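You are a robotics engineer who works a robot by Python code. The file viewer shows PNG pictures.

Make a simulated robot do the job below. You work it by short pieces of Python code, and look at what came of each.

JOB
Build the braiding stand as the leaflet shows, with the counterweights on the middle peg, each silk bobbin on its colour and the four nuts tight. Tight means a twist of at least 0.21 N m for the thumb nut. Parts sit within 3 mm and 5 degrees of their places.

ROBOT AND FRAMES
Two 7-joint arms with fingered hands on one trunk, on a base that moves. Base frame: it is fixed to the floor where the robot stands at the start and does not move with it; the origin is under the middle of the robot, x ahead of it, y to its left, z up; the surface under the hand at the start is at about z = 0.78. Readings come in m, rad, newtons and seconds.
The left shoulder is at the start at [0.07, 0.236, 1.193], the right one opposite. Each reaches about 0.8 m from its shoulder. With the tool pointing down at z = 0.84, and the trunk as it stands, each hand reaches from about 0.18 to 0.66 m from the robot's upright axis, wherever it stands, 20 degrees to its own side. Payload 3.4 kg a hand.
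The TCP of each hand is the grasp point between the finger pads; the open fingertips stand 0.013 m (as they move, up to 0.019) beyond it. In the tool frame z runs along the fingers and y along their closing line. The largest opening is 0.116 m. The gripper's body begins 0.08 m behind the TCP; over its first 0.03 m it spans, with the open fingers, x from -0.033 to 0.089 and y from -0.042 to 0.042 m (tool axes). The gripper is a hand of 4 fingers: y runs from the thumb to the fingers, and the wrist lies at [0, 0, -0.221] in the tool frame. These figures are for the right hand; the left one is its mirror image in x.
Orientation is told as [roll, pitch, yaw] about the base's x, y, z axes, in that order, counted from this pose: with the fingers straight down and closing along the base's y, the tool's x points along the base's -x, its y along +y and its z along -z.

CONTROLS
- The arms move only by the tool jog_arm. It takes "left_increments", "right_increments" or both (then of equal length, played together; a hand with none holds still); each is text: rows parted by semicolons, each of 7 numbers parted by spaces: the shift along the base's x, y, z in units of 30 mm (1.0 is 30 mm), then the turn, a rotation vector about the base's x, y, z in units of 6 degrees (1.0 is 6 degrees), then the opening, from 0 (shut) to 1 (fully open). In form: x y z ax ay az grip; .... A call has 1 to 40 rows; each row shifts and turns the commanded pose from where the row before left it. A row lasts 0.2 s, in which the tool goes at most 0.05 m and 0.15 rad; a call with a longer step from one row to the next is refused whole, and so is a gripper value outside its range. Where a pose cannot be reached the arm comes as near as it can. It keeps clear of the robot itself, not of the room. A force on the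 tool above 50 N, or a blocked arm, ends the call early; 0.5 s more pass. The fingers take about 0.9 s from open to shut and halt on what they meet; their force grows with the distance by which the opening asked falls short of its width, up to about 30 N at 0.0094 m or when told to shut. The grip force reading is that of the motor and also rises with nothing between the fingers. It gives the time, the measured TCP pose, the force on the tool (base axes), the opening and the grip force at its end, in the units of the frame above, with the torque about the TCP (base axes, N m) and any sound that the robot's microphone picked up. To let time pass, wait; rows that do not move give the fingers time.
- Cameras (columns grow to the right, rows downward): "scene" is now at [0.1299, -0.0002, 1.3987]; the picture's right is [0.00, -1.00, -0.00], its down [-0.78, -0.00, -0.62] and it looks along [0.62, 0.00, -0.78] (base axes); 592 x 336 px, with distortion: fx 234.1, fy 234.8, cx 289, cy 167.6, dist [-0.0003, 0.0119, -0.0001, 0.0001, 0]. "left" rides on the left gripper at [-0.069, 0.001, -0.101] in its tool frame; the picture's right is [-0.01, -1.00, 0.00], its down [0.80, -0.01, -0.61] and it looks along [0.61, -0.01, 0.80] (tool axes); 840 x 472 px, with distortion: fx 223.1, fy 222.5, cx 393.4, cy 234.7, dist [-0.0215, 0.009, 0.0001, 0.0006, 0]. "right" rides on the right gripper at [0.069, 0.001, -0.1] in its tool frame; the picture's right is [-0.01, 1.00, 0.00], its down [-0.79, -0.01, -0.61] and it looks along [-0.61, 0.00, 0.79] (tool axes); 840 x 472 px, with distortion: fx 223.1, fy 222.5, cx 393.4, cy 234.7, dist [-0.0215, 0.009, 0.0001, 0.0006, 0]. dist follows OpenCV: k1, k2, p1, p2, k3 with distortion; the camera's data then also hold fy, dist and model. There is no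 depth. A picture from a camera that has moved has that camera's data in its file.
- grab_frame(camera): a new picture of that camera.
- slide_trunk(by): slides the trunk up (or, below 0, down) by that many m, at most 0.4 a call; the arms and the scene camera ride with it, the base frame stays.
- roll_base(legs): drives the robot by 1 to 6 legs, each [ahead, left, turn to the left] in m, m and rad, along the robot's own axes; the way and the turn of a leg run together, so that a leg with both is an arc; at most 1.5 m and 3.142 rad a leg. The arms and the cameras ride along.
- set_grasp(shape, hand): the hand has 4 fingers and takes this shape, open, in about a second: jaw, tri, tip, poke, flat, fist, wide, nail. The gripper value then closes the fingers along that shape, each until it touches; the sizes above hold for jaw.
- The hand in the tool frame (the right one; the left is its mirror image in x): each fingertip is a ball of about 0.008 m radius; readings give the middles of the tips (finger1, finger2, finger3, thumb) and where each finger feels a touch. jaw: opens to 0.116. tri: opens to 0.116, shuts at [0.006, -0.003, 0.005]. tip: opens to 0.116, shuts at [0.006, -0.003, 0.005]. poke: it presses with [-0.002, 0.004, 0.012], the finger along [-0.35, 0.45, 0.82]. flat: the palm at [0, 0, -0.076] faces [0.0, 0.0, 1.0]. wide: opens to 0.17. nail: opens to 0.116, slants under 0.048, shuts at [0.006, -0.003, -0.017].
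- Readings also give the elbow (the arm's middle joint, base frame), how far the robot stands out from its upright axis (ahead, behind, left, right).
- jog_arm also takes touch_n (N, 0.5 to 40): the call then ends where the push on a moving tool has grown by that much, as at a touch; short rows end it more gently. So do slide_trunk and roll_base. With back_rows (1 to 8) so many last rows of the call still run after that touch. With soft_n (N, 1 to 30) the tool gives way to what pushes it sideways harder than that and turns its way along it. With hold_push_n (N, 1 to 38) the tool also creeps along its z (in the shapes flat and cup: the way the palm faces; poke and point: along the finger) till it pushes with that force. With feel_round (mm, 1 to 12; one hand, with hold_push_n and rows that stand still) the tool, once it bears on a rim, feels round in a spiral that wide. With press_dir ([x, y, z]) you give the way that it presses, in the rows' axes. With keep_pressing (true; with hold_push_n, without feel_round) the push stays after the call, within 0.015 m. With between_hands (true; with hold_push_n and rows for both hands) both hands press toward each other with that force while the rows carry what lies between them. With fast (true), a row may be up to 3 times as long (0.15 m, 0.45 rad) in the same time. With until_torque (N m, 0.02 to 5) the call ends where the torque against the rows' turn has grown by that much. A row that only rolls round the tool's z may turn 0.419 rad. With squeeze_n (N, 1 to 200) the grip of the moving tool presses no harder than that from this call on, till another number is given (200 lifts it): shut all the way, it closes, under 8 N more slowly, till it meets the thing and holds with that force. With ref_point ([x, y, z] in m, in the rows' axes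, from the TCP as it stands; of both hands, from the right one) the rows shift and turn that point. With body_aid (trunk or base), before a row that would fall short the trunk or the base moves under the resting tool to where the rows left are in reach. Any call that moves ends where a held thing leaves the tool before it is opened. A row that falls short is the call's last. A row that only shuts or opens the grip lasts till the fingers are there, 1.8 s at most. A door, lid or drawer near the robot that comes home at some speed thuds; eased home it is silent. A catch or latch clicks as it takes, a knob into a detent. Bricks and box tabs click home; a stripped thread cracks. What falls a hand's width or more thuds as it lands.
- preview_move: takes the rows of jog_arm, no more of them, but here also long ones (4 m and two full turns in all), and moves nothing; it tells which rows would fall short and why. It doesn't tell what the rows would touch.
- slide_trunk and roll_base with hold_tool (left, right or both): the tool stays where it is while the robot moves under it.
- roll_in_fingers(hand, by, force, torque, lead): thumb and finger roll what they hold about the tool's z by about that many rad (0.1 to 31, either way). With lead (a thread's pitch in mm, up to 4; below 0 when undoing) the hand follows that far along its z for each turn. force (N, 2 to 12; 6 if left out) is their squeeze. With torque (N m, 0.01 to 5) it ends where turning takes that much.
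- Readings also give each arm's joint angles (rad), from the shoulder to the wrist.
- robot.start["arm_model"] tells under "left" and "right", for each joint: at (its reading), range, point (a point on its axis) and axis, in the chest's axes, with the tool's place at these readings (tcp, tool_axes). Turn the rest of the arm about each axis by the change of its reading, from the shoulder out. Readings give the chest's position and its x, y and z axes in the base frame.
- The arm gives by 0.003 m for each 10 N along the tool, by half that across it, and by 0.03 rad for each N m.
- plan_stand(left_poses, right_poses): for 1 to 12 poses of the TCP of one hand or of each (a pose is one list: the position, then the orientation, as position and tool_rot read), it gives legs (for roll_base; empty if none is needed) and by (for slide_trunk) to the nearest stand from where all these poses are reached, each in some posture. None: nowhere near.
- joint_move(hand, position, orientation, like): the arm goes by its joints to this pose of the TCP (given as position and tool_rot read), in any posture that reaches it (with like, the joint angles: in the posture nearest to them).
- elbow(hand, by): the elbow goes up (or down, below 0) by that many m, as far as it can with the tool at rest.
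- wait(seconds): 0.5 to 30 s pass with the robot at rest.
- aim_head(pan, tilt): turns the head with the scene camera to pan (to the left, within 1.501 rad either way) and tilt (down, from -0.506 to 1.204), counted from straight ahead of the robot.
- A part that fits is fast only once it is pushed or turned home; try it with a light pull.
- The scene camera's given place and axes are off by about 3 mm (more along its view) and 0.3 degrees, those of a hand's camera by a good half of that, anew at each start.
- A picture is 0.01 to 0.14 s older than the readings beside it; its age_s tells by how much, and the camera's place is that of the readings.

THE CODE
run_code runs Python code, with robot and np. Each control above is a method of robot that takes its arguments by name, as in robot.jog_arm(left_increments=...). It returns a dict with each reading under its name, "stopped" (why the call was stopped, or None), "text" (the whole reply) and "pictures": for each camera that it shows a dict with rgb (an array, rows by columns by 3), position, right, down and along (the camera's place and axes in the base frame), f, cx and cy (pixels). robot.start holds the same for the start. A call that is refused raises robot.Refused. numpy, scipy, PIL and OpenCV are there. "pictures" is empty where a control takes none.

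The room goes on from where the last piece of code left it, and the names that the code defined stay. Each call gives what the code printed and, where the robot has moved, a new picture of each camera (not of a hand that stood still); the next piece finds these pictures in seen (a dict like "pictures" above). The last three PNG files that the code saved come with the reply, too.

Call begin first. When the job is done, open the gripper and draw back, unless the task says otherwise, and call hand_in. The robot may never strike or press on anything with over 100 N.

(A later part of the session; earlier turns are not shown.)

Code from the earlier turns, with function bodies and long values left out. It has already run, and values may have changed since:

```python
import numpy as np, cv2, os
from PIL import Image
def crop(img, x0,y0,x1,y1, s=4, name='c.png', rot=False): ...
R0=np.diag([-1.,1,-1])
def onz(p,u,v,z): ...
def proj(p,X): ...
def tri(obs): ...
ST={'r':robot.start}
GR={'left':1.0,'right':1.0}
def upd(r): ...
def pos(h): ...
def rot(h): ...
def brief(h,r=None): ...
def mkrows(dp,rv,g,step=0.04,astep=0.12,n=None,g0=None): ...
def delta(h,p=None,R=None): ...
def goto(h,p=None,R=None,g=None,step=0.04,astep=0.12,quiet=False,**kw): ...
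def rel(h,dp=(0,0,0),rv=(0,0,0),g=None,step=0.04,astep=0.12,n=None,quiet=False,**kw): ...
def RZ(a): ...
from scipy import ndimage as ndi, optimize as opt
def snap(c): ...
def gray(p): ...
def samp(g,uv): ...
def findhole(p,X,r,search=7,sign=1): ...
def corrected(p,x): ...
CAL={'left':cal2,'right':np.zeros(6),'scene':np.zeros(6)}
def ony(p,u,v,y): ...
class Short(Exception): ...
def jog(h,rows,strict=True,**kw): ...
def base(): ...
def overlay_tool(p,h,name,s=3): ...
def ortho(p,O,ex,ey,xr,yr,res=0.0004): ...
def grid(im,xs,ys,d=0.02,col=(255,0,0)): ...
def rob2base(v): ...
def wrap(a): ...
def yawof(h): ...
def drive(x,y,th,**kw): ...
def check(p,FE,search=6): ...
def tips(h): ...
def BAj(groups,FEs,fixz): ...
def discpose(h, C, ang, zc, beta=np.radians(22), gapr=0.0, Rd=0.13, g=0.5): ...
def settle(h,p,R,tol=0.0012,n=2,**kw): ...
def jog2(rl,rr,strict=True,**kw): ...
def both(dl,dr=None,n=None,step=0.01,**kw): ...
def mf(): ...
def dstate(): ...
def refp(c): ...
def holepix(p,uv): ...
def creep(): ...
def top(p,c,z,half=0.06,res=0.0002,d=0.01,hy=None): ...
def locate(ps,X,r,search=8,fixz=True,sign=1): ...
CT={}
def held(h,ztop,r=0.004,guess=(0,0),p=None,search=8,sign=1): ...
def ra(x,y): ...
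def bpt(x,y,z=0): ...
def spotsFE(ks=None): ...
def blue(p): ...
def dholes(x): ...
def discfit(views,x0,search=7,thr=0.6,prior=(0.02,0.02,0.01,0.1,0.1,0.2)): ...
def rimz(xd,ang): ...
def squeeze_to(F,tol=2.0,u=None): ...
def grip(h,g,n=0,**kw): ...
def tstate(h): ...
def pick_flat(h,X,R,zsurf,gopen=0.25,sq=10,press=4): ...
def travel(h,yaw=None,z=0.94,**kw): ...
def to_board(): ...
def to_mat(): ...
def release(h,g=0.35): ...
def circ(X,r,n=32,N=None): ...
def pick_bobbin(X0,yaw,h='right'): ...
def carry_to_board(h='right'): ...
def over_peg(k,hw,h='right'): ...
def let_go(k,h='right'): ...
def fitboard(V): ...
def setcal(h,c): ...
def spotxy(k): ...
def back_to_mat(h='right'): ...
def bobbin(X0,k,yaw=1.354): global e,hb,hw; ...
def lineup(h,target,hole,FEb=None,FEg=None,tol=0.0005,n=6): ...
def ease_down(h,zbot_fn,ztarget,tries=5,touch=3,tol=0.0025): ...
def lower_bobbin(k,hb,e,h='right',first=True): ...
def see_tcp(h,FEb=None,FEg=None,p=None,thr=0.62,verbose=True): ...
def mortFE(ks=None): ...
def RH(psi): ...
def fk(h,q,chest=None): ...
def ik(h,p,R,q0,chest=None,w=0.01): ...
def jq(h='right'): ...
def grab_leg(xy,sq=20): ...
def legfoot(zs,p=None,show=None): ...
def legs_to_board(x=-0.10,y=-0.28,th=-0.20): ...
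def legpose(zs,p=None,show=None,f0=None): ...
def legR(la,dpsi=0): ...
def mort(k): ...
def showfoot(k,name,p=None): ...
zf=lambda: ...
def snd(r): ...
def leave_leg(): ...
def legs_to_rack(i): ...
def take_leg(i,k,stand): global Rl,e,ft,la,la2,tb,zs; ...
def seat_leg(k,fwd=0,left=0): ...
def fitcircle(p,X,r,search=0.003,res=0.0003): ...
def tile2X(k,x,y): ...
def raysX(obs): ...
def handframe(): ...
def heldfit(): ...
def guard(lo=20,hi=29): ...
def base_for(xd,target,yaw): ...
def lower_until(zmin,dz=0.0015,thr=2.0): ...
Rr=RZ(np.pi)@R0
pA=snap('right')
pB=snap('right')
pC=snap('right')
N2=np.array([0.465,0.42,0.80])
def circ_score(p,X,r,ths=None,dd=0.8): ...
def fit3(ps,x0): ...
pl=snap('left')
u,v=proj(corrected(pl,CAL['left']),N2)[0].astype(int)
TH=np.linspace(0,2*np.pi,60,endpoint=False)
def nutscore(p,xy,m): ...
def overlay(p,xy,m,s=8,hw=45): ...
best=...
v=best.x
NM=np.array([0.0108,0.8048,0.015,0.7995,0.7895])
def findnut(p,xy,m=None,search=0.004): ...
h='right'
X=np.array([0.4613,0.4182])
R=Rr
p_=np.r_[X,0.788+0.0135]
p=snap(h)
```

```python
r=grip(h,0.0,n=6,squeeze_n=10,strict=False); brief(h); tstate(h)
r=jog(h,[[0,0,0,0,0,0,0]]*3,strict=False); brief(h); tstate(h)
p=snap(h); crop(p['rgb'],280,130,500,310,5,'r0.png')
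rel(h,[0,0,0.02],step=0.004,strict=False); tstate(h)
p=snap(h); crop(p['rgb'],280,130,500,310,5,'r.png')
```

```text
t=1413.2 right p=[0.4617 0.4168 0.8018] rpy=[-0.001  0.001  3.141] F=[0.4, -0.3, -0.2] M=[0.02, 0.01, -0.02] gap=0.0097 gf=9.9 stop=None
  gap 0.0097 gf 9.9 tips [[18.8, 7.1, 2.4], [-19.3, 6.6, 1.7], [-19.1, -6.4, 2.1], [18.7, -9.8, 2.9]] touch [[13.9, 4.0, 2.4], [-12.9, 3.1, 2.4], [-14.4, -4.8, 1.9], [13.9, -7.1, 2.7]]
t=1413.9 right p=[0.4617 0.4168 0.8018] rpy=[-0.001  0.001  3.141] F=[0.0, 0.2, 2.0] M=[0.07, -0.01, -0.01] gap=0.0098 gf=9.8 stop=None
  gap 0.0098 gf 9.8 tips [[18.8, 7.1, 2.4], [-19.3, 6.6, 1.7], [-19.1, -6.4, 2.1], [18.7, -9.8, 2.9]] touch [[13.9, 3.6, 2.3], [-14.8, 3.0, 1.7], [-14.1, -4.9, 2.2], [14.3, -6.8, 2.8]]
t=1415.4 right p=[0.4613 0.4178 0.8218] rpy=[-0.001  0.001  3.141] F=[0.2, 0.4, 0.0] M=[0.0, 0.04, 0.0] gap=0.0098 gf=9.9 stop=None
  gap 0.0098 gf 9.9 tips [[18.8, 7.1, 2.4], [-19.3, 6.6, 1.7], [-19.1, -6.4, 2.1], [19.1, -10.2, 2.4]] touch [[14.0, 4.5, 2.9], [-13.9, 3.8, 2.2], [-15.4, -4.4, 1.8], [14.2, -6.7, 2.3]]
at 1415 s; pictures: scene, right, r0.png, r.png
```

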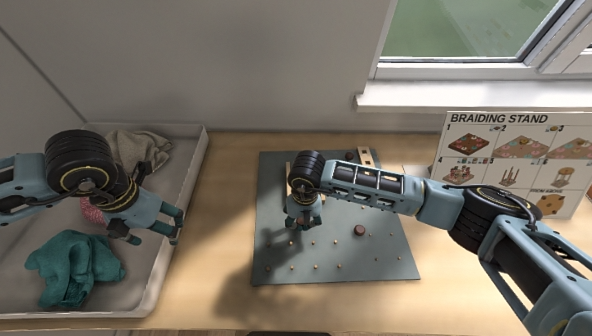

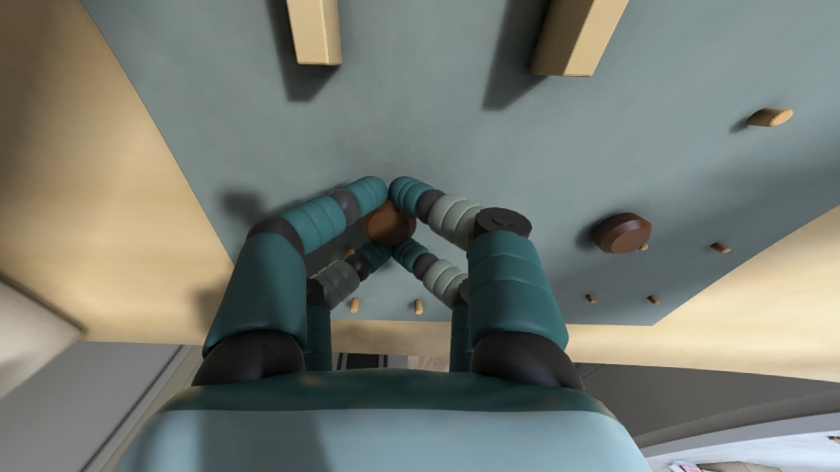

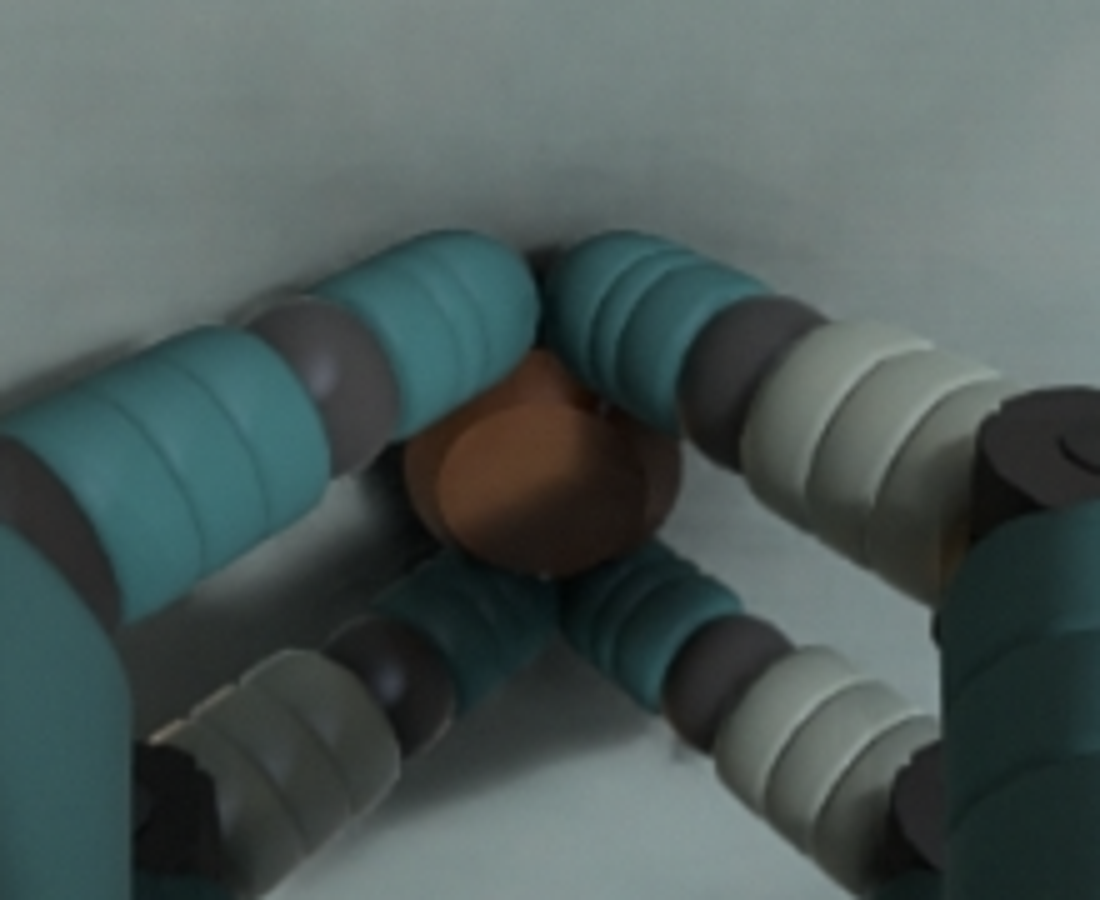

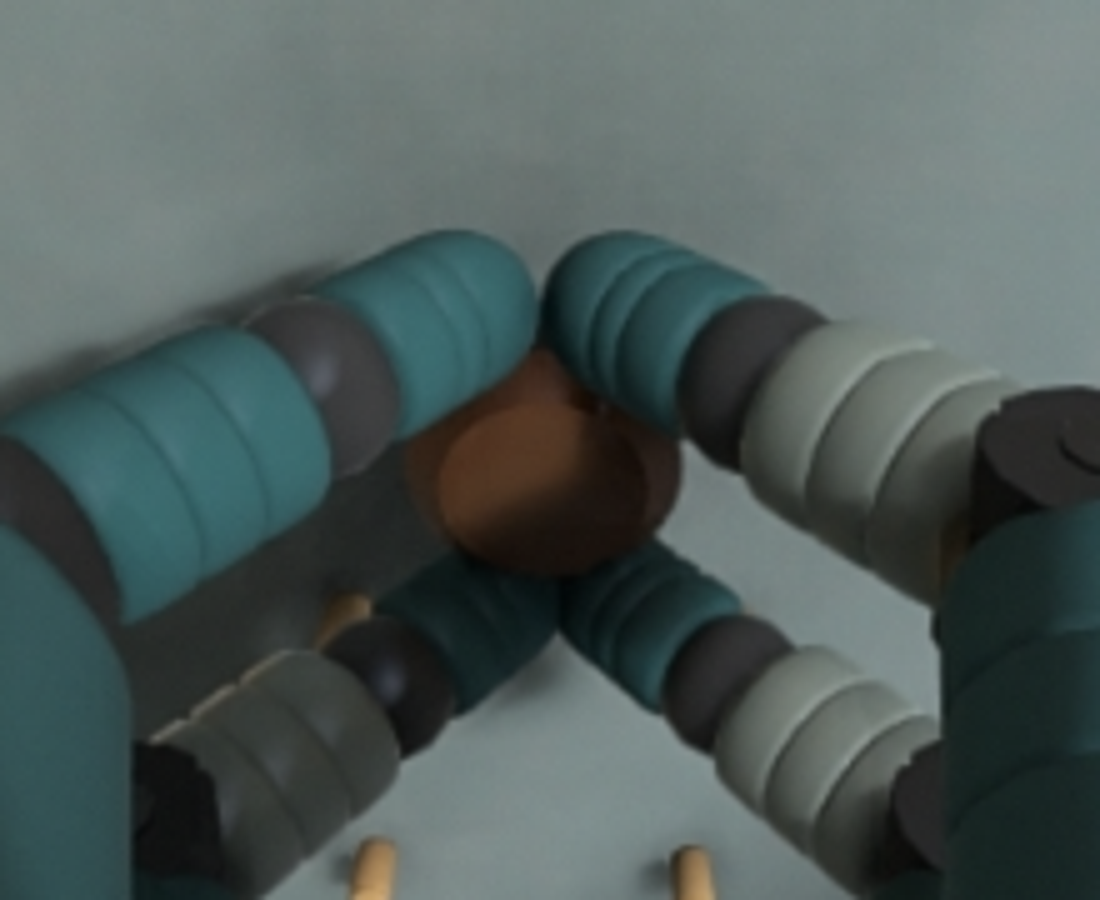

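```python
def nut_in_hand(h,zt=-0.003,p=None,name=None):
    p=p or snap(h); q=dict(CT[h]); q['rgb']=p['rgb']
    sm=[ndi.gaussian_filter(p['rgb'][...,c].astype(float),0.6) for c in range(3)]
    def cs(X,r,mask=None):
        e=proj(q,np.array(X)+r*np.c_[np.cos(TH),np.sin(TH),0*TH]); t=np.roll(e,-1,0)-np.roll(e,1,0); n=np.stack([t[:,1],-t[:,0]],1); n/=np.linalg.norm(n,axis=1)[:,None]
        v=np.sqrt(np.sqrt(sum((samp(i,e+0.8*n)-samp(i,e-0.8*n))**2 for i in sm))+1)
        return v.sum() if mask is None else v[mask].sum()
    sx=1 if h=='right' else -1
    side=(np.cos(TH)*sx<0.25)
    f=lambda v:-(cs([v[0],v[1],zt],0.0105)+cs([v[0],v[1],zt+0.0048],0.015,side))
    g=np.arange(-0.003,0.0031,0.0005); s,a,b=min((f([a,b]),a,b) for a in g for b in g)
    o=opt.minimize(f,[a,b],method='Nelder-Mead',options=dict(initial_simplex=np.array([a,b])+np.vstack([np.zeros(2),np.eye(2)*3e-4]),xatol=1e-5))
    if name:
        s=10;hw=45;u,v=proj(q,[0,0,zt])[0].astype(int);x0=u-hw;y0=v-hw
        im=np.array(Image.fromarray(p['rgb']).crop((x0,y0,x0+2*hw,y0+2*hw)).resize((2*hw*s,2*hw*s),Image.BICUBIC))
        for r,z,col in((0.0105,zt,(255,255,0)),(0.015,zt+0.0048,(0,255,0))):
            for e in proj(q,np.c_[o.x[0]+r*np.cos(TH),o.x[1]+r*np.sin(TH),0*TH+z])[::2]:
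                cv2.circle(im,tuple(np.round((e-[x0,y0]+0.5)*s).astype(int).tolist()),2,col,-1)
        Image.fromarray(im).save(name)
    print('nut in hand mm',np.round(o.x*1000,2),round(-o.fun)); return o.x
for zt in(-0.002,-0.003,-0.004): nut_in_hand(h,zt,name='n.png' if zt==-0.003 else None)
rel(h,[0,0,0.06],step=0.015,quiet=True)
travel('right',np.pi,z=0.955)
upd(robot.slide_trunk(by=0.21)); brief('right'); brief('left'); tstate(h)
assert pos('right')[2]>1.15 and pos('left')[2]>1.15
to_board(); tstate(h); nut_in_hand(h)
```

```text
nut in hand mm [ 0.32 -0.98] 346
nut in hand mm [ 0.88 -1.05] 381
nut in hand mm [ 1.53 -1.04] 376
t=1422.1 right p=[0.3564 0.2219 1.1634] rpy=[ 0.    -0.006  3.057] F=[0.6, 0.2, 0.4] M=[0.03, 0.0, -0.03] gap=0.0097 gf=10.4 stop=None
t=1422.1 left p=[0.4007 0.7278 1.1634] rpy=[ 0.    -0.001 -0.079] F=[-0.5, 0.0, 0.4] M=[0.0, 0.01, -0.02] gap=0.0576 gf=0.1 stop=None
  gap 0.0097 gf 10.4 tips [[19.0, 6.4, 2.2], [-19.3, 6.6, 1.7], [-19.1, -6.4, 2.1], [18.7, -8.6, 1.5]] touch [[13.4, 3.7, 1.6], [-14.0, 3.2, 2.5], [-14.8, -3.4, 2.1], [14.2, -6.8, 2.4]]
base [ 0.0287 -0.2943 -0.085 ] stop None t 1426.8
  gap 0.0097 gf 10.2 tips [[19.0, 6.4, 2.2], [-19.3, 6.6, 1.7], [-19.1, -6.4, 2.1], [18.7, -8.6, 1.5]] touch [[13.9, 3.6, 1.9], [-14.4, 3.4, 2.5], [-15.2, -4.1, 1.5], [13.4, -6.4, 1.5]]
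nut in hand mm [ 0.52 -0.87] 503
at 1427 s; pictures: scene, right, left, n.png
```

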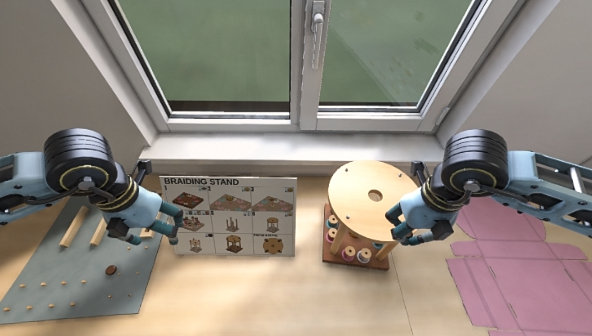

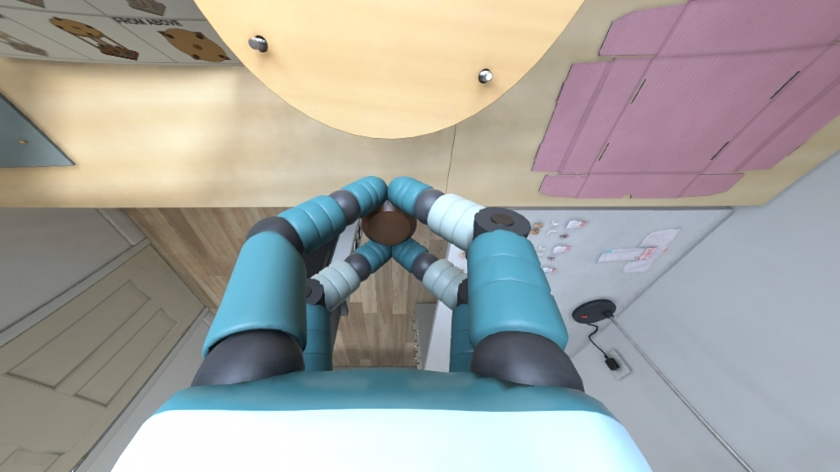

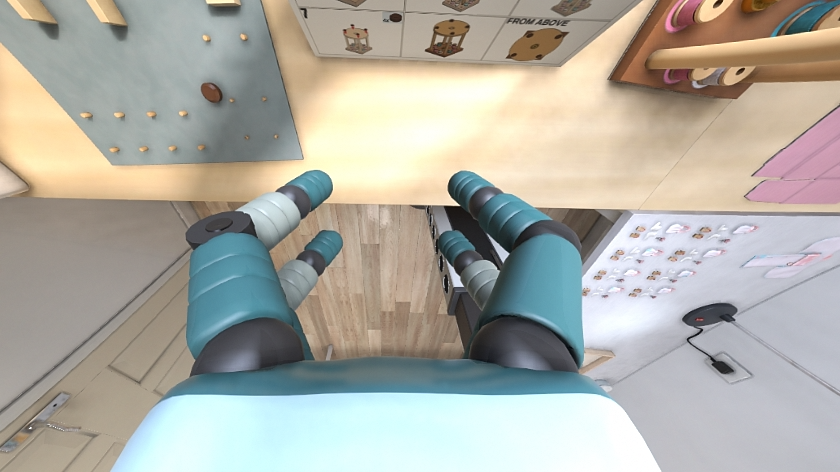

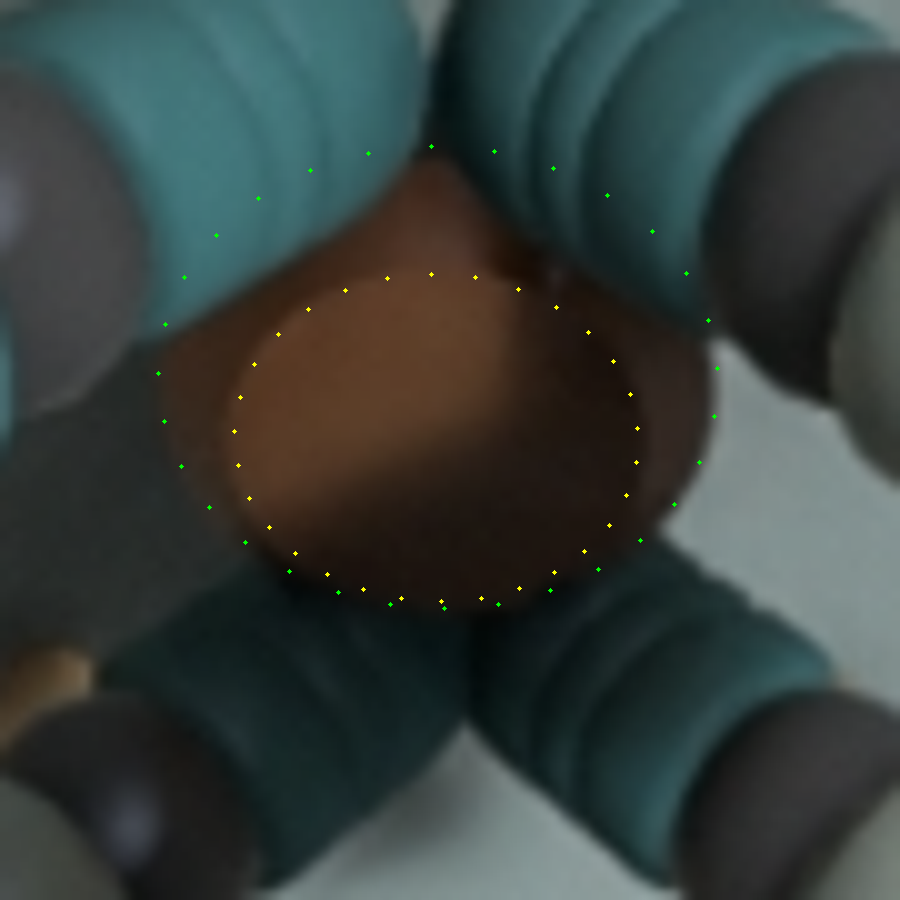

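```python
def yaw_of(h):
    R=rot(h)@R0.T; return np.arctan2(R[1,0],R[0,0])
def spin(h,a,dz=0,astep=0.3,g=None,ref=None,**kw):
    n=max(1,int(np.ceil(abs(a)/astep)))
    if ref is not None: kw['ref_point']=[float(v) for v in ref]
    return jog(h,mkrows([0,0,dz],[0,0,a],GR[h] if g is None else g,n=n),**kw)
S=np.array([0.4238,-0.4879,1.078])
VS=[]
goto(h,[S[0]-0.035,S[1],1.125],RZ(np.pi)@R0,step=0.02); jq(h); VS.append(snap(h))
spin(h,1.1); a=yaw_of(h); goto(h,np.r_[S[:2]-0.035*(rot(h)[:2,0]),1.125],RZ(a)@R0); jq(h); VS.append(snap(h))
spin(h,1.1); a=yaw_of(h); goto(h,np.r_[S[:2]-0.035*(rot(h)[:2,0]),1.125],RZ(a)@R0); jq(h); VS.append(snap(h))
ims=[]
for p in VS:
    u,v=proj(corrected(p,CAL[h]),S-[0,0,0.006])[0].astype(int); ims.append(np.array(Image.fromarray(p['rgb']).crop((u-20,v-20,u+20,v+20)).resize((560,560),Image.BICUBIC)))
Image.fromarray(np.hstack(ims)).save('n.png')
```

```text
t=1428.7 right p=[ 0.3886 -0.4879  1.1246] rpy=[-0.002  0.001  3.142] F=[0.8, -0.4, -0.8] M=[-0.01, 0.03, 0.0] gap=0.0096 gf=10.5 stop=None
  q [1.056, 0.899, -1.267, 2.183, -1.892, 1.658, -0.438] elbow [0.231, -0.7509, 1.3267]
t=1430.9 right p=[ 0.4086 -0.5207  1.1258] rpy=[-0.006  0.001 -2.042] F=[-0.3, 0.6, -0.3] M=[-0.01, -0.03, -0.01] gap=0.0096 gf=9.8 stop=None
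  q [1.131, 0.976, -1.314, 2.114, -1.833, 1.595, -1.656] elbow [0.2241, -0.7628, 1.3447]
t=1433.2 right p=[ 0.4448 -0.516   1.1235] rpy=[-0.008 -0.001 -0.941] F=[-0.6, 0.5, -0.2] M=[-0.02, 0.0, 0.01] gap=0.0096 gf=10.7 stop=None
  q [1.201, 0.881, -1.365, 1.96, -1.82, 1.587, -2.805] elbow [0.2476, -0.748, 1.3501]
at 1433 s; pictures: scene, right, n.png
```

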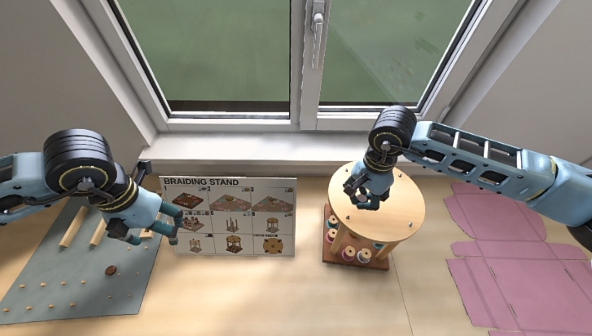

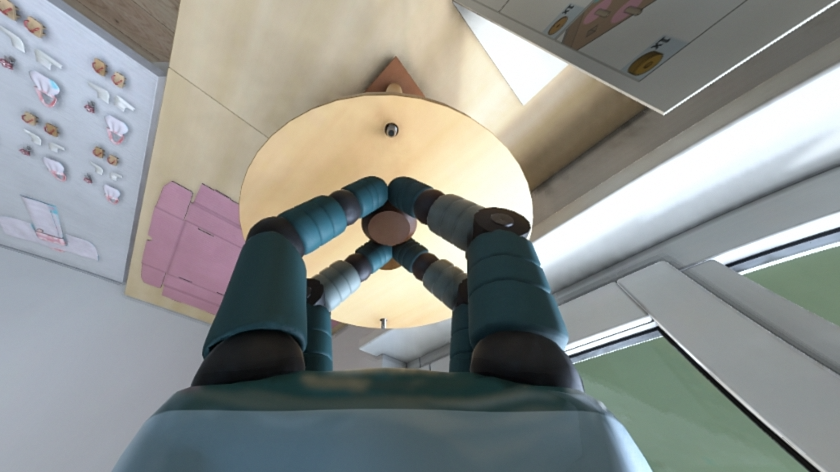

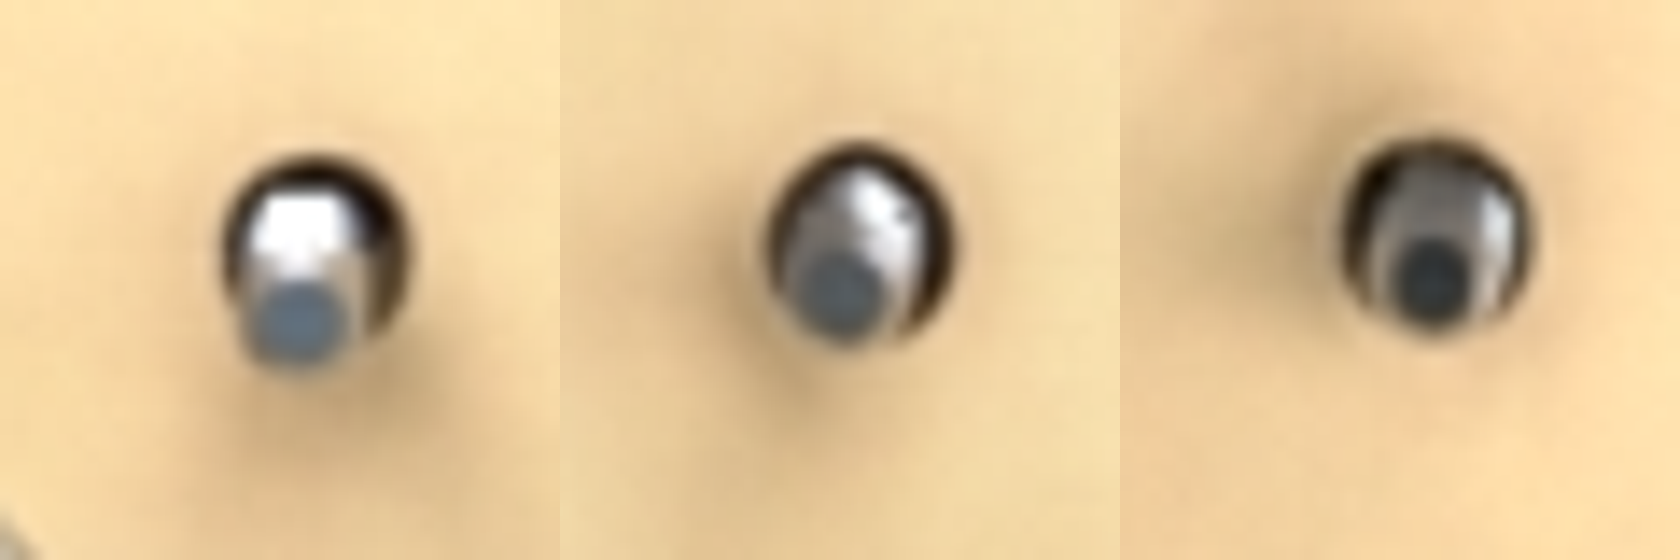

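```python
obs=[]
for p,(a,b) in zip(VS,[(297,323),(283,292),(312,280)]):
    q=corrected(p,CAL[h]); u,v=proj(q,S-[0,0,0.006])[0].astype(int); uv=(u-20+a/14-0.5,v-20+b/14-0.5); obs.append((q,*uv)); print(np.round(uv,2),onz(q,*uv,1.078))
print(tri(obs))
def studtip(p,X,search=4):
    # flat tip = even, mid-dark patch of r 1.8 mm
    q=corrected(p,CAL[p['cam']]); c=proj(q,X)[0]; im=p['rgb'].astype(float); ch=[im[...,i] for i in range(3)]
    th=np.linspace(0,2*np.pi,24,endpoint=False); ring=lambda r:proj(q,np.array(X)+r*np.c_[np.cos(th),np.sin(th),0*th])-c
    inn=np.vstack([ring(0.0005),ring(0.001)]); e1=ring(0.0013); e2=ring(0.0024)
    def sc(d):
        A=np.stack([samp(k,c+d+inn) for k in ch],1); m=A.mean(0)
        a=np.stack([samp(k,c+d+e1) for k in ch],1); b=np.stack([samp(k,c+d+e2) for k in ch],1)
        return np.sqrt(np.linalg.norm(b-m,axis=1)+1).mean()-1.3*np.sqrt(np.linalg.norm(a-m,axis=1)+1).mean()-0.7*np.sqrt(np.linalg.norm(A-m,axis=1)+1).mean()-0.03*max(0,m[0]-m[2])
    g=np.arange(-search,search+.1,0.25); s,a,b=max((sc(np.array([a,b])),a,b) for a in g for b in g)
    o=opt.minimize(lambda d:-sc(d),[a,b],method='Nelder-Mead',options=dict(initial_simplex=np.array([a,b])+np.vstack([np.zeros(2),np.eye(2)*0.2]),xatol=0.01))
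    return q,c+o.x,-o.fun
for p in VS:
    q,uv,s=studtip(p,S); print(np.round(uv,2),round(s,2),onz(q,*uv,1.078))
    f=findhole(q,np.r_[S[:2],1.066],0.004,5); print('   hole',onz(q,*f[0],1.066),f[1:])
```

```text
[388.71 133.57] [ 0.4242 -0.4881  1.078 ]
[387.71 130.36] [ 0.4241 -0.4863  1.078 ]
[390.79 132.5 ] [ 0.4237 -0.4857  1.078 ]
(array([ 0.4237, -0.4872,  1.0738]), [0.0009, 0.0002, 0.0008])
[389.02 133.92] 3.52 [ 0.424  -0.4883  1.078 ]
   hole [ 0.424  -0.4886  1.066 ] (np.float64(0.7618237476313832), np.float64(1.1158022258998441))
[387.65 130.87] 4.25 [ 0.4239 -0.4865  1.078 ]
   hole [ 0.4243 -0.487   1.066 ] (np.float64(0.8054163523804304), np.float64(1.0843827653692046))
[390.91 132.86] 5.84 [ 0.4239 -0.4858  1.078 ]
   hole [ 0.4243 -0.4864  1.066 ] (np.float64(0.7568506472495222), np.float64(1.0975620830607635))
at 1433 s; pictures: none, as the robot has not moved
```

```python
S=np.array([0.4239,-0.4868,1.078]); NH=np.array([0.0002,-0.0009,0.0138])
R=RZ(yaw_of(h))@R0
def nutpos(h): return pos(h)+rot(h)@NH
tgt=S-R@NH
goto(h,tgt+[0,0,0.006]-0.025*R[:,0]*[1,1,0],R,step=0.01); 
p=snap(h); q,uv,s=studtip(p,S); print(s,onz(q,*uv,1.078),onz(q,*uv,1.076))
goto(h,tgt+[0,0,0.006],R,step=0.008); print(nutpos(h)-S)
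settle(h,tgt+[0,0,0.004],R,tol=0.0007); print(nutpos(h)-S)
r=rel(h,[0,0,-0.012],step=0.001,touch_n=2.5); print(nutpos(h)-S); tstate(h); print(mf()[1]); snd(r)
nut_in_hand(h,-0.0025)
ps=snap('scene'); crop(ps['rgb'],320,160,420,260,9,'s.png')
```

```text
t=1434.3 right p=[ 0.4382 -0.5071  1.0999] rpy=[ 0.007 -0.003 -0.942] F=[-0.1, 0.4, 0.4] M=[-0.02, 0.04, 0.02] gap=0.0096 gf=10.4 stop=None
5.461623530563281 [ 0.4241 -0.4857  1.078 ] [ 0.4245 -0.4863  1.076 ]
t=1435.7 right p=[ 0.4258 -0.4872  1.0994] rpy=[ 0.001  0.003 -0.943] F=[0.4, 0.1, -0.6] M=[-0.01, 0.05, 0.0] gap=0.0096 gf=9.5 stop=None
[ 0.001  -0.0007  0.0076]
t=1437.1 right p=[ 0.4234 -0.4856  1.0949] rpy=[-0.006 -0.002 -0.933] F=[0.1, -0.4, -0.5] M=[-0.04, 0.01, 0.03] gap=0.0096 gf=10.2 stop=None
[-0.0014  0.0008  0.0031]
t=1440.4 right p=[ 0.4236 -0.4859  1.0824] rpy=[-0.007 -0.003 -0.933] F=[0.9, 0.3, -1.5] M=[0.01, 0.0, 0.0] gap=0.0096 gf=9.5 stop=stopped in row 12 (right hand): the force on the tool changed by as much as was asked; the commanded pose now lies on the row's line, as far along as the tool got
[-0.0012  0.0004 -0.0094]
  gap 0.0096 gf 9.5 tips [[19.0, 6.4, 2.2], [-19.3, 6.6, 1.7], [-19.1, -6.4, 2.1], [18.7, -8.6, 1.5]] touch [[14.1, 3.6, 2.2], [-14.7, 3.9, 2.3], [-14.6, -3.5, 2.0], [13.4, -7.5, 2.3]]
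[ 0.45  0.07 -1.91]
nut in hand mm [ 0.33 -0.83] 583
at 1441 s; pictures: scene, right, s.png
```

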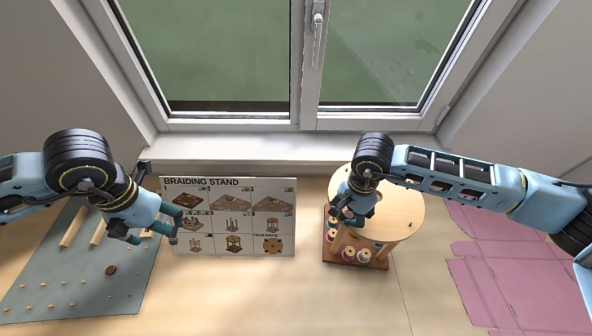

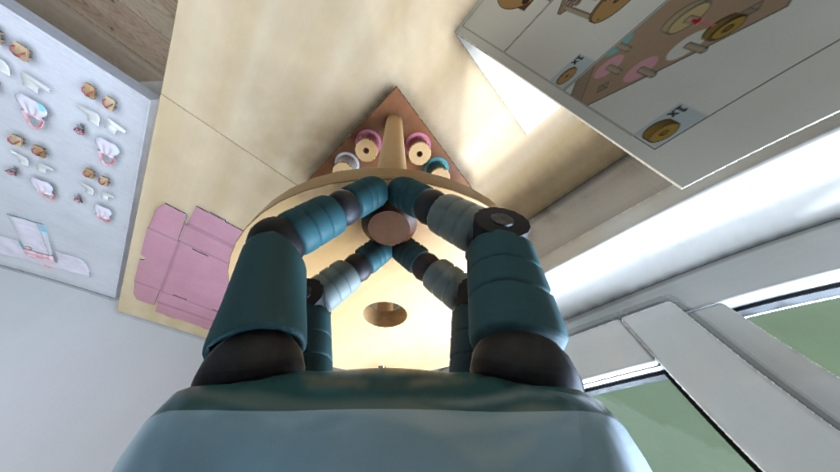

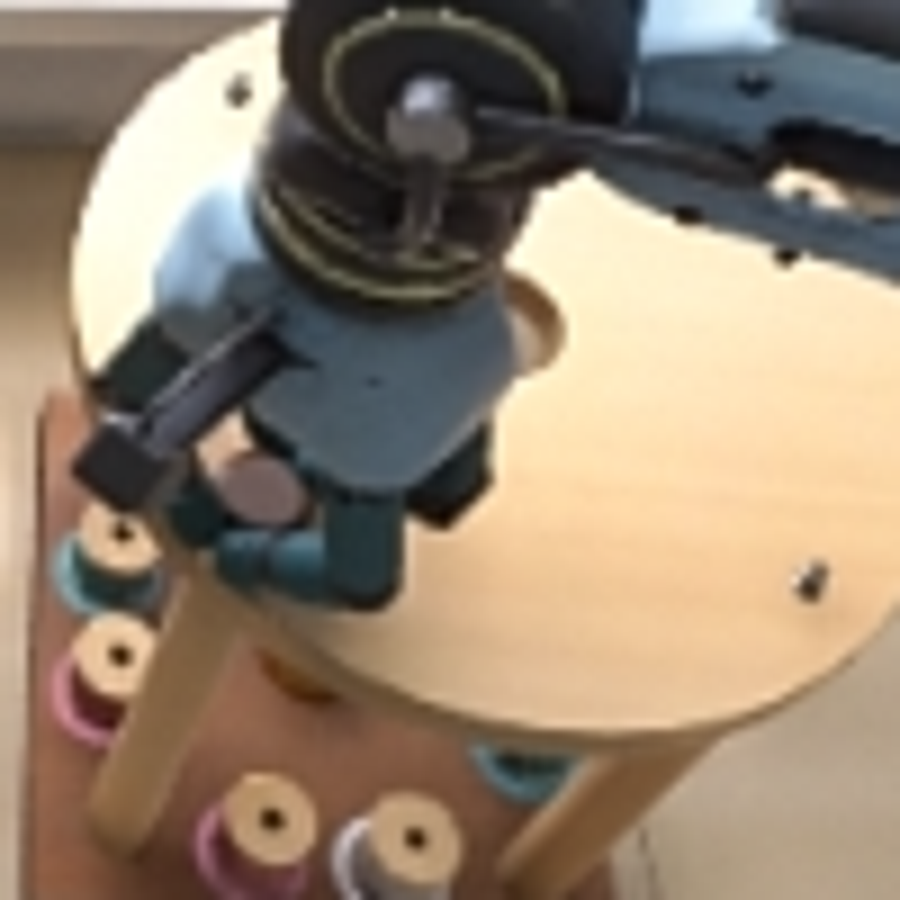

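```python
def ft(h,n=3):
    F=[];M=[]
    for i in range(n):
        r=upd(robot.wait(seconds=0.5)); F.append(r[h+'_mean force']); M.append(r[h+'_moment'])
    return np.mean(F,0),np.mean(M,0)
def rep(h,r=None,n=2):
    st=(r or ST['r'])['stopped']
    if r: snd(r)
    F,M=ft(h,n); print('p',np.round(pos(h),4),'yaw',round(yaw_of(h),2),'q7',ST['r'][h+'_joint angles'][6],'F',np.round(F,1),'M',np.round(M,3),'gap',ST['r'][h+'_finger_gap'],'gf',ST['r'][h+'_grip_force'],'|',(st or '')[:70]); return F,M
rel(h,[0,0,-0.001],quiet=True); rep(h)
for i in range(4):
    r=spin(h,-1.38,dz=-0.0002,astep=0.14,ref=rot(h)@(NH*[1,1,0]),until_torque=0.15); rep(h,r)
    if r['stopped']: break
tstate(h); nut_in_hand(h,-0.0025)
```

```text
p [ 0.4231 -0.4859  1.0823] yaw -0.93 q7 -2.707 F [ 0.8 -0.   1.1] M [ 0.005 -0.03  -0.01 ] gap 0.0096 gf 10.1 | 
p [ 0.4218 -0.4879  1.0826] yaw -2.32 q7 -1.358 F [0.4 0.2 1. ] M [ 0.04  -0.045  0.005] gap 0.0093 gf 10.0 | 
p [ 0.4207 -0.4876  1.0821] yaw 2.59 q7 -0.005 F [0.3 0.1 1.3] M [-0.02 -0.03  0.04] gap 0.0093 gf 9.6 | 
p [ 0.4207 -0.4872  1.0819] yaw 1.21 q7 1.326 F [0.3 0.7 1.1] M [ 0.02  -0.02   0.045] gap 0.0093 gf 9.9 | 
p [ 0.4211 -0.4872  1.0816] yaw -0.17 q7 2.621 F [0.2 0.2 0.9] M [ 0.025 -0.025  0.05 ] gap 0.0093 gf 10.1 | 
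  gap 0.0093 gf 10.1 tips [[18.5, 4.7, 1.5], [-19.3, 6.6, 1.7], [-18.8, -5.7, 1.6], [18.7, -8.6, 1.5]] touch [[14.3, 3.6, 1.3], [-14.0, 3.9, 2.1], [-15.7, -4.4, 1.6], [13.8, -7.2, 2.6]]
nut in hand mm [ 0.28 -0.83] 808
at 1457 s; pictures: scene, right
```

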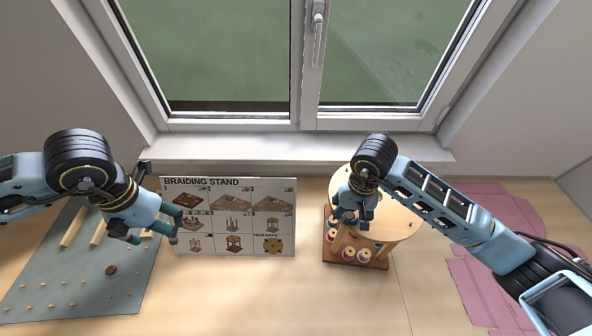

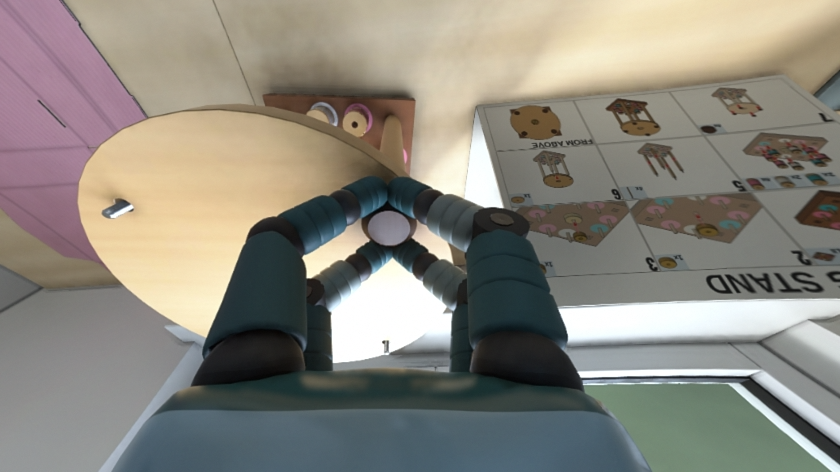

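```python
def nutmodel(zb): return np.array([0.0105,zb+0.016,0.015,zb+0.0112,zb+0.001])
def letgo(h,g=0.25):
    jog(h,[[0,0,0,0,0,0,g]]*3,strict=False)
    for i in range(3):
        if abs(ST['r'][h+'_finger_gap']-g*0.116)<0.004: break
        jog(h,[[0,0,0,0,0,0,g]]*2,strict=False)
def wind(h,q7=-2.75):
    q=ST['r'][h+'_joint angles'][6]; a=(q-q7)*1.02 if h=='right' else None
    spin(h,a,astep=0.4)
print(nutpos(h)); zb=nutpos(h)[2]
letgo(h); tstate(h); rel(h,[0,0,0.004],quiet=True)
p=snap(h); xy,s=findnut(p,S,nutmodel(zb)); print(xy,s); A=overlay(p,xy,nutmodel(zb))
wind(h); jq(h); brief(h)
p=snap(h); xy2,s=findnut(p,S,nutmodel(zb)); print(xy2,s); B=overlay(p,xy2,nutmodel(zb))
Image.fromarray(np.hstack([A,B])).save('n.png')
```

```text
[ 0.4208 -0.488   1.0678]
  gap 0.0301 gf 0.0 tips [[19.0, 23.2, 3.3], [-19.3, 23.3, 4.3], [-19.2, -23.5, 4.3], [17.2, -23.0, 5.2]] touch []
[ 0.4237 -0.4878] 1009.9713987608484
  q [1.173, 0.834, -1.477, 2.007, -1.906, 1.501, -2.658] elbow [0.2523, -0.739, 1.3407]
t=1462.9 right p=[ 0.4219 -0.485   1.085 ] rpy=[ 0.002 -0.008 -0.972] F=[-0.6, 0.3, 0.4] M=[0.0, 0.0, 0.01] gap=0.0301 gf=0.0 stop=None
[ 0.4241 -0.4872] 837.6513206499525
at 1463 s; pictures: scene, right, n.png
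```

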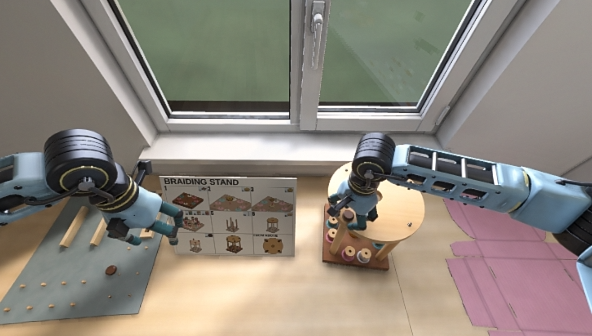

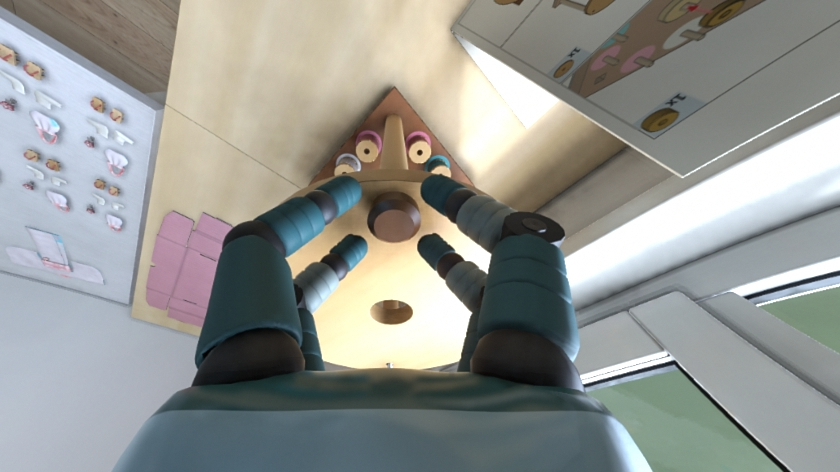

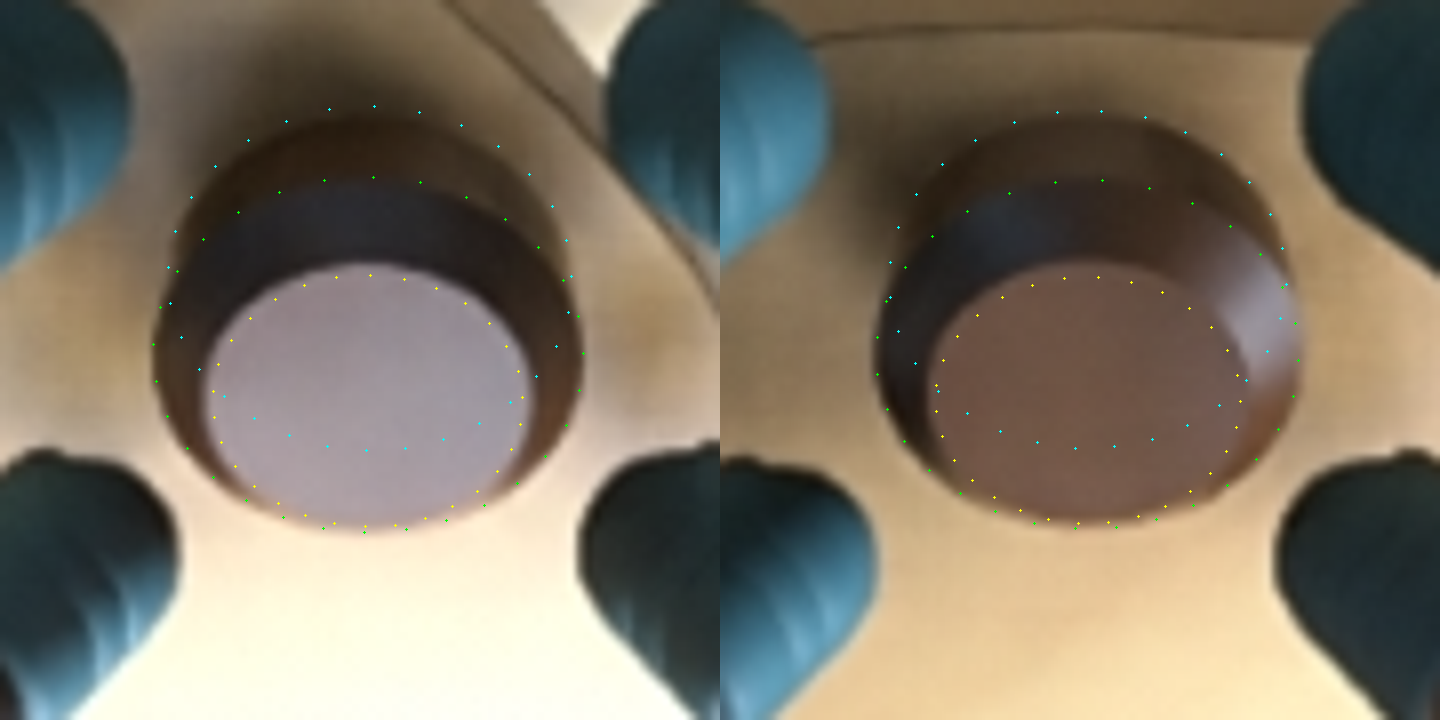

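```python
def nutmodel(zb): return np.array([0.011,zb+0.0155,0.015,zb+0.0112,zb+0.001])
def regrip(h,xy,z,sq=10):
    R=RZ(yaw_of(h))@R0; t=np.r_[xy[:2],z]-R@(NH*[1,1,0])
    goto(h,np.r_[t[:2],max(pos(h)[2],z+0.002)],R,quiet=True); 
    dp,rv=delta(h,t,R); rel(h,dp*[0.7,0.7,1],quiet=True,step=0.002)
    F,_=ft(h,1); print('open at',pos(h),'F',F,'touch',ST['r'][h+'_touch'])
    grip(h,0.0,n=4,squeeze_n=sq,strict=False); jog(h,[[0,0,0,0,0,0,0]]*2,strict=False); tstate(h); return rep(h)
def stroke(h,xy,tq=0.12,seg=1.38,qend=2.8,astep=0.14,fz=0.5):
    F=np.array(ST['r'].get(h+'_mean force',[0,0,0]))
    while True:
        left=qend-ST['r'][h+'_joint angles'][6]
        if left<0.25: return False
        a=min(seg,left); e=(np.array(xy[:2])-nutpos(h)[:2])*0.5
        dz=-a*0.001/(2*np.pi)+np.clip((F[2]-fz)*0.0002,-0.0005,0.0005)
        r=jog(h,mkrows([e[0],e[1],dz],[0,0,-a],GR[h],n=int(np.ceil(a/astep))),ref_point=[float(v) for v in rot(h)@(NH*[1,1,0])],until_torque=tq)
        F,M=rep(h,r)
        if r['stopped']: print(r['stopped']); return True
XY=np.array([0.4239,-0.4875])
regrip(h,XY,1.0812)
stroke(h,XY); tstate(h)
```

```text
Traceback (most recent call last):
  File "code118", line 20, in <module>
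    regrip(h,XY,1.0812)
    ~~~~~~^^^^^^^^^^^^^
  File "code118", line 7, in regrip
    F,_=ft(h,1); print('open at',pos(h),'F',F,'touch',ST['r'][h+'_touch'])
                                                      ~~~~~~~^^^^^^^^^^^^
KeyError: 'right_touch'
at 1465 s; pictures: scene, right
```

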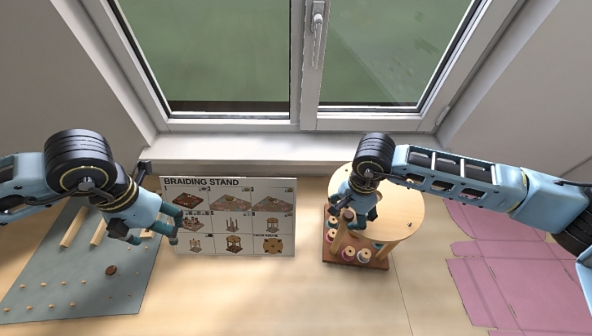

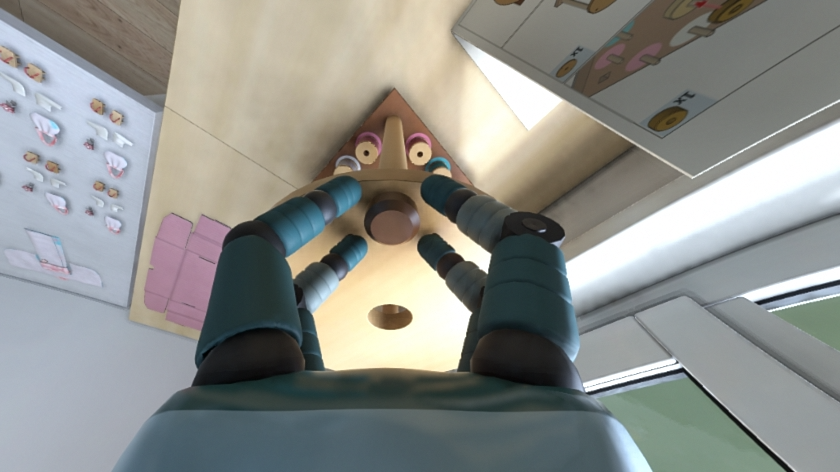

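```python
def regrip(h,xy,z,sq=10):
    R=RZ(yaw_of(h))@R0; t=np.r_[xy[:2],z]-R@(NH*[1,1,0])
    if pos(h)[2]>z+0.002: goto(h,np.r_[t[:2],pos(h)[2]],R,quiet=True)
    dp,rv=delta(h,t,R); rel(h,dp*[0.7,0.7,1],quiet=True,step=0.002)
    F,_=ft(h,1); print('open at',pos(h),'F',F,'touch',ST['r'].get(h+'_touch'))
    grip(h,0.0,n=4,squeeze_n=sq,strict=False); jog(h,[[0,0,0,0,0,0,0]]*2,strict=False); tstate(h); return rep(h)
regrip(h,XY,1.0812)
stroke(h,XY); tstate(h)
```

```text
open at [ 0.4238 -0.488   1.0811] F [ 0.31 -0.21 -0.29] touch None
  gap 0.0113 gf 7.1 tips [[18.0, 9.5, 2.9], [-19.1, 7.0, 2.0], [-18.9, -9.0, 3.4], [18.9, -10.2, 2.4]] touch [[14.1, 5.7, 2.6], [-12.1, 4.5, 2.2], [-13.2, -7.1, 3.3], [12.8, -8.1, 3.1]]
p [ 0.4238 -0.4864  1.0822] yaw -0.98 q7 -2.679 F [0.4 0.5 2.2] M [-0.015  0.    -0.005] gap 0.0113 gf 7.4 | 
p [ 0.4242 -0.4887  1.0816] yaw -2.35 q7 -1.326 F [-0.6  0.4  1.1] M [0.005 0.02  0.03 ] gap 0.0107 gf 7.1 | 
p [ 0.4242 -0.489   1.0812] yaw 2.55 q7 0.028 F [-0.2  1.   0.9] M [0.035 0.025 0.03 ] gap 0.0107 gf 6.9 | 
p [ 0.4224 -0.4877  1.0822] yaw 1.17 q7 1.363 F [-0.3  0.6  1.1] M [ 0.06 -0.01  0.02] gap 0.0106 gf 6.7 | 
p [ 0.4243 -0.4875  1.0813] yaw -0.22 q7 2.677 F [-0.   0.3  0.5] M [-0.015 -0.04   0.02 ] gap 0.0109 gf 7.0 | 
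  gap 0.0109 gf 7.0 tips [[19.3, 8.8, 3.4], [-19.1, 7.0, 2.0], [-19.2, -8.3, 3.3], [18.9, -10.2, 2.4]] touch [[13.4, 5.2, 2.6], [-12.3, 3.9, 2.2], [-13.8, -4.9, 2.9], [13.9, -7.2, 3.6]]
at 1484 s; pictures: scene, right
```

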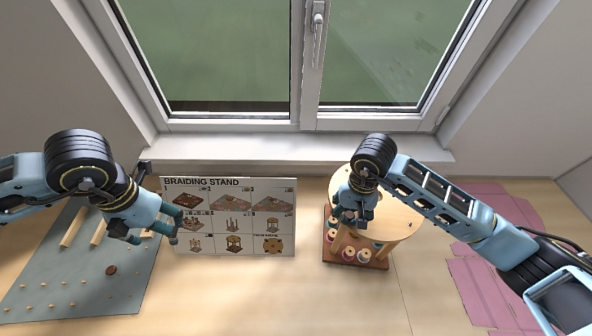

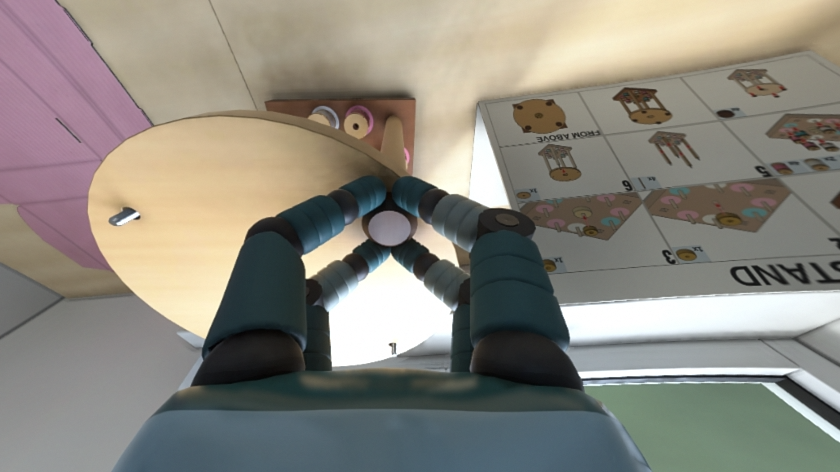

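```python
def rewind(h,xy,zb):
    letgo(h); rel(h,[0,0,0.004],quiet=True)
    p=snap(h); a,s=findnut(p,xy,nutmodel(zb),search=0.003)
    wind(h); p2=snap(h); b,s2=findnut(p2,xy,nutmodel(zb),search=0.003)
    print('nut seen at',a,b,round(s),round(s2)); Image.fromarray(np.hstack([overlay(p,a,nutmodel(zb)),overlay(p2,b,nutmodel(zb))])).save('n.png')
    return (a+b)/2
XY=rewind(h,XY,1.067)
regrip(h,XY,1.0808)
stroke(h,XY); tstate(h)
```

```text
nut seen at [ 0.4257 -0.4878] [ 0.425  -0.4891] 1088 867
open at [ 0.4257 -0.4887  1.0802] F [-0.08  0.15 -0.01] touch None
  gap 0.0091 gf 6.5 tips [[20.0, 7.3, 2.8], [-19.5, 8.5, 2.5], [-18.8, -8.1, 2.7], [18.9, -9.9, 3.1]] touch [[13.3, 6.4, 2.8], [-12.4, 5.0, 3.5], [-12.9, -6.3, 3.5], [13.8, -6.8, 3.0]]
p [ 0.4257 -0.4886  1.08  ] yaw -0.96 q7 -2.688 F [-0.1  0.5  0. ] M [-0.005 -0.005  0.025] gap 0.0091 gf 7.0 | 
p [ 0.4252 -0.4893  1.079 ] yaw -2.34 q7 -1.339 F [-0.2  0.6 -1.9] M [0.005 0.015 0.005] gap 0.006 gf 7.3 | 
p [ 0.4246 -0.4884  1.0786] yaw 2.57 q7 0.01 F [-0.6  0.7  0. ] M [0.005 0.015 0.035] gap 0.0053 gf 6.7 | 
p [ 0.4243 -0.4877  1.0799] yaw 1.18 q7 1.347 F [-0.3  0.6  0.2] M [0.02 0.02 0.03] gap 0.0053 gf 7.0 | 
p [ 0.426  -0.4867  1.0797] yaw -0.19 q7 2.648 F [-0.3  0.3  0.2] M [-0.04   0.025  0.01 ] gap 0.0053 gf 6.9 | 
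  gap 0.0053 gf 6.9 tips [[19.6, 6.7, 3.8], [-19.3, 7.0, 3.5], [-19.3, -7.0, 2.6], [19.4, -7.3, 2.9]] touch [[13.9, 4.9, 4.7], [-14.2, 5.2, 3.8], [-14.4, -5.0, 3.3], [13.7, -6.8, 3.2]]
at 1511 s; pictures: scene, right, n.png
```

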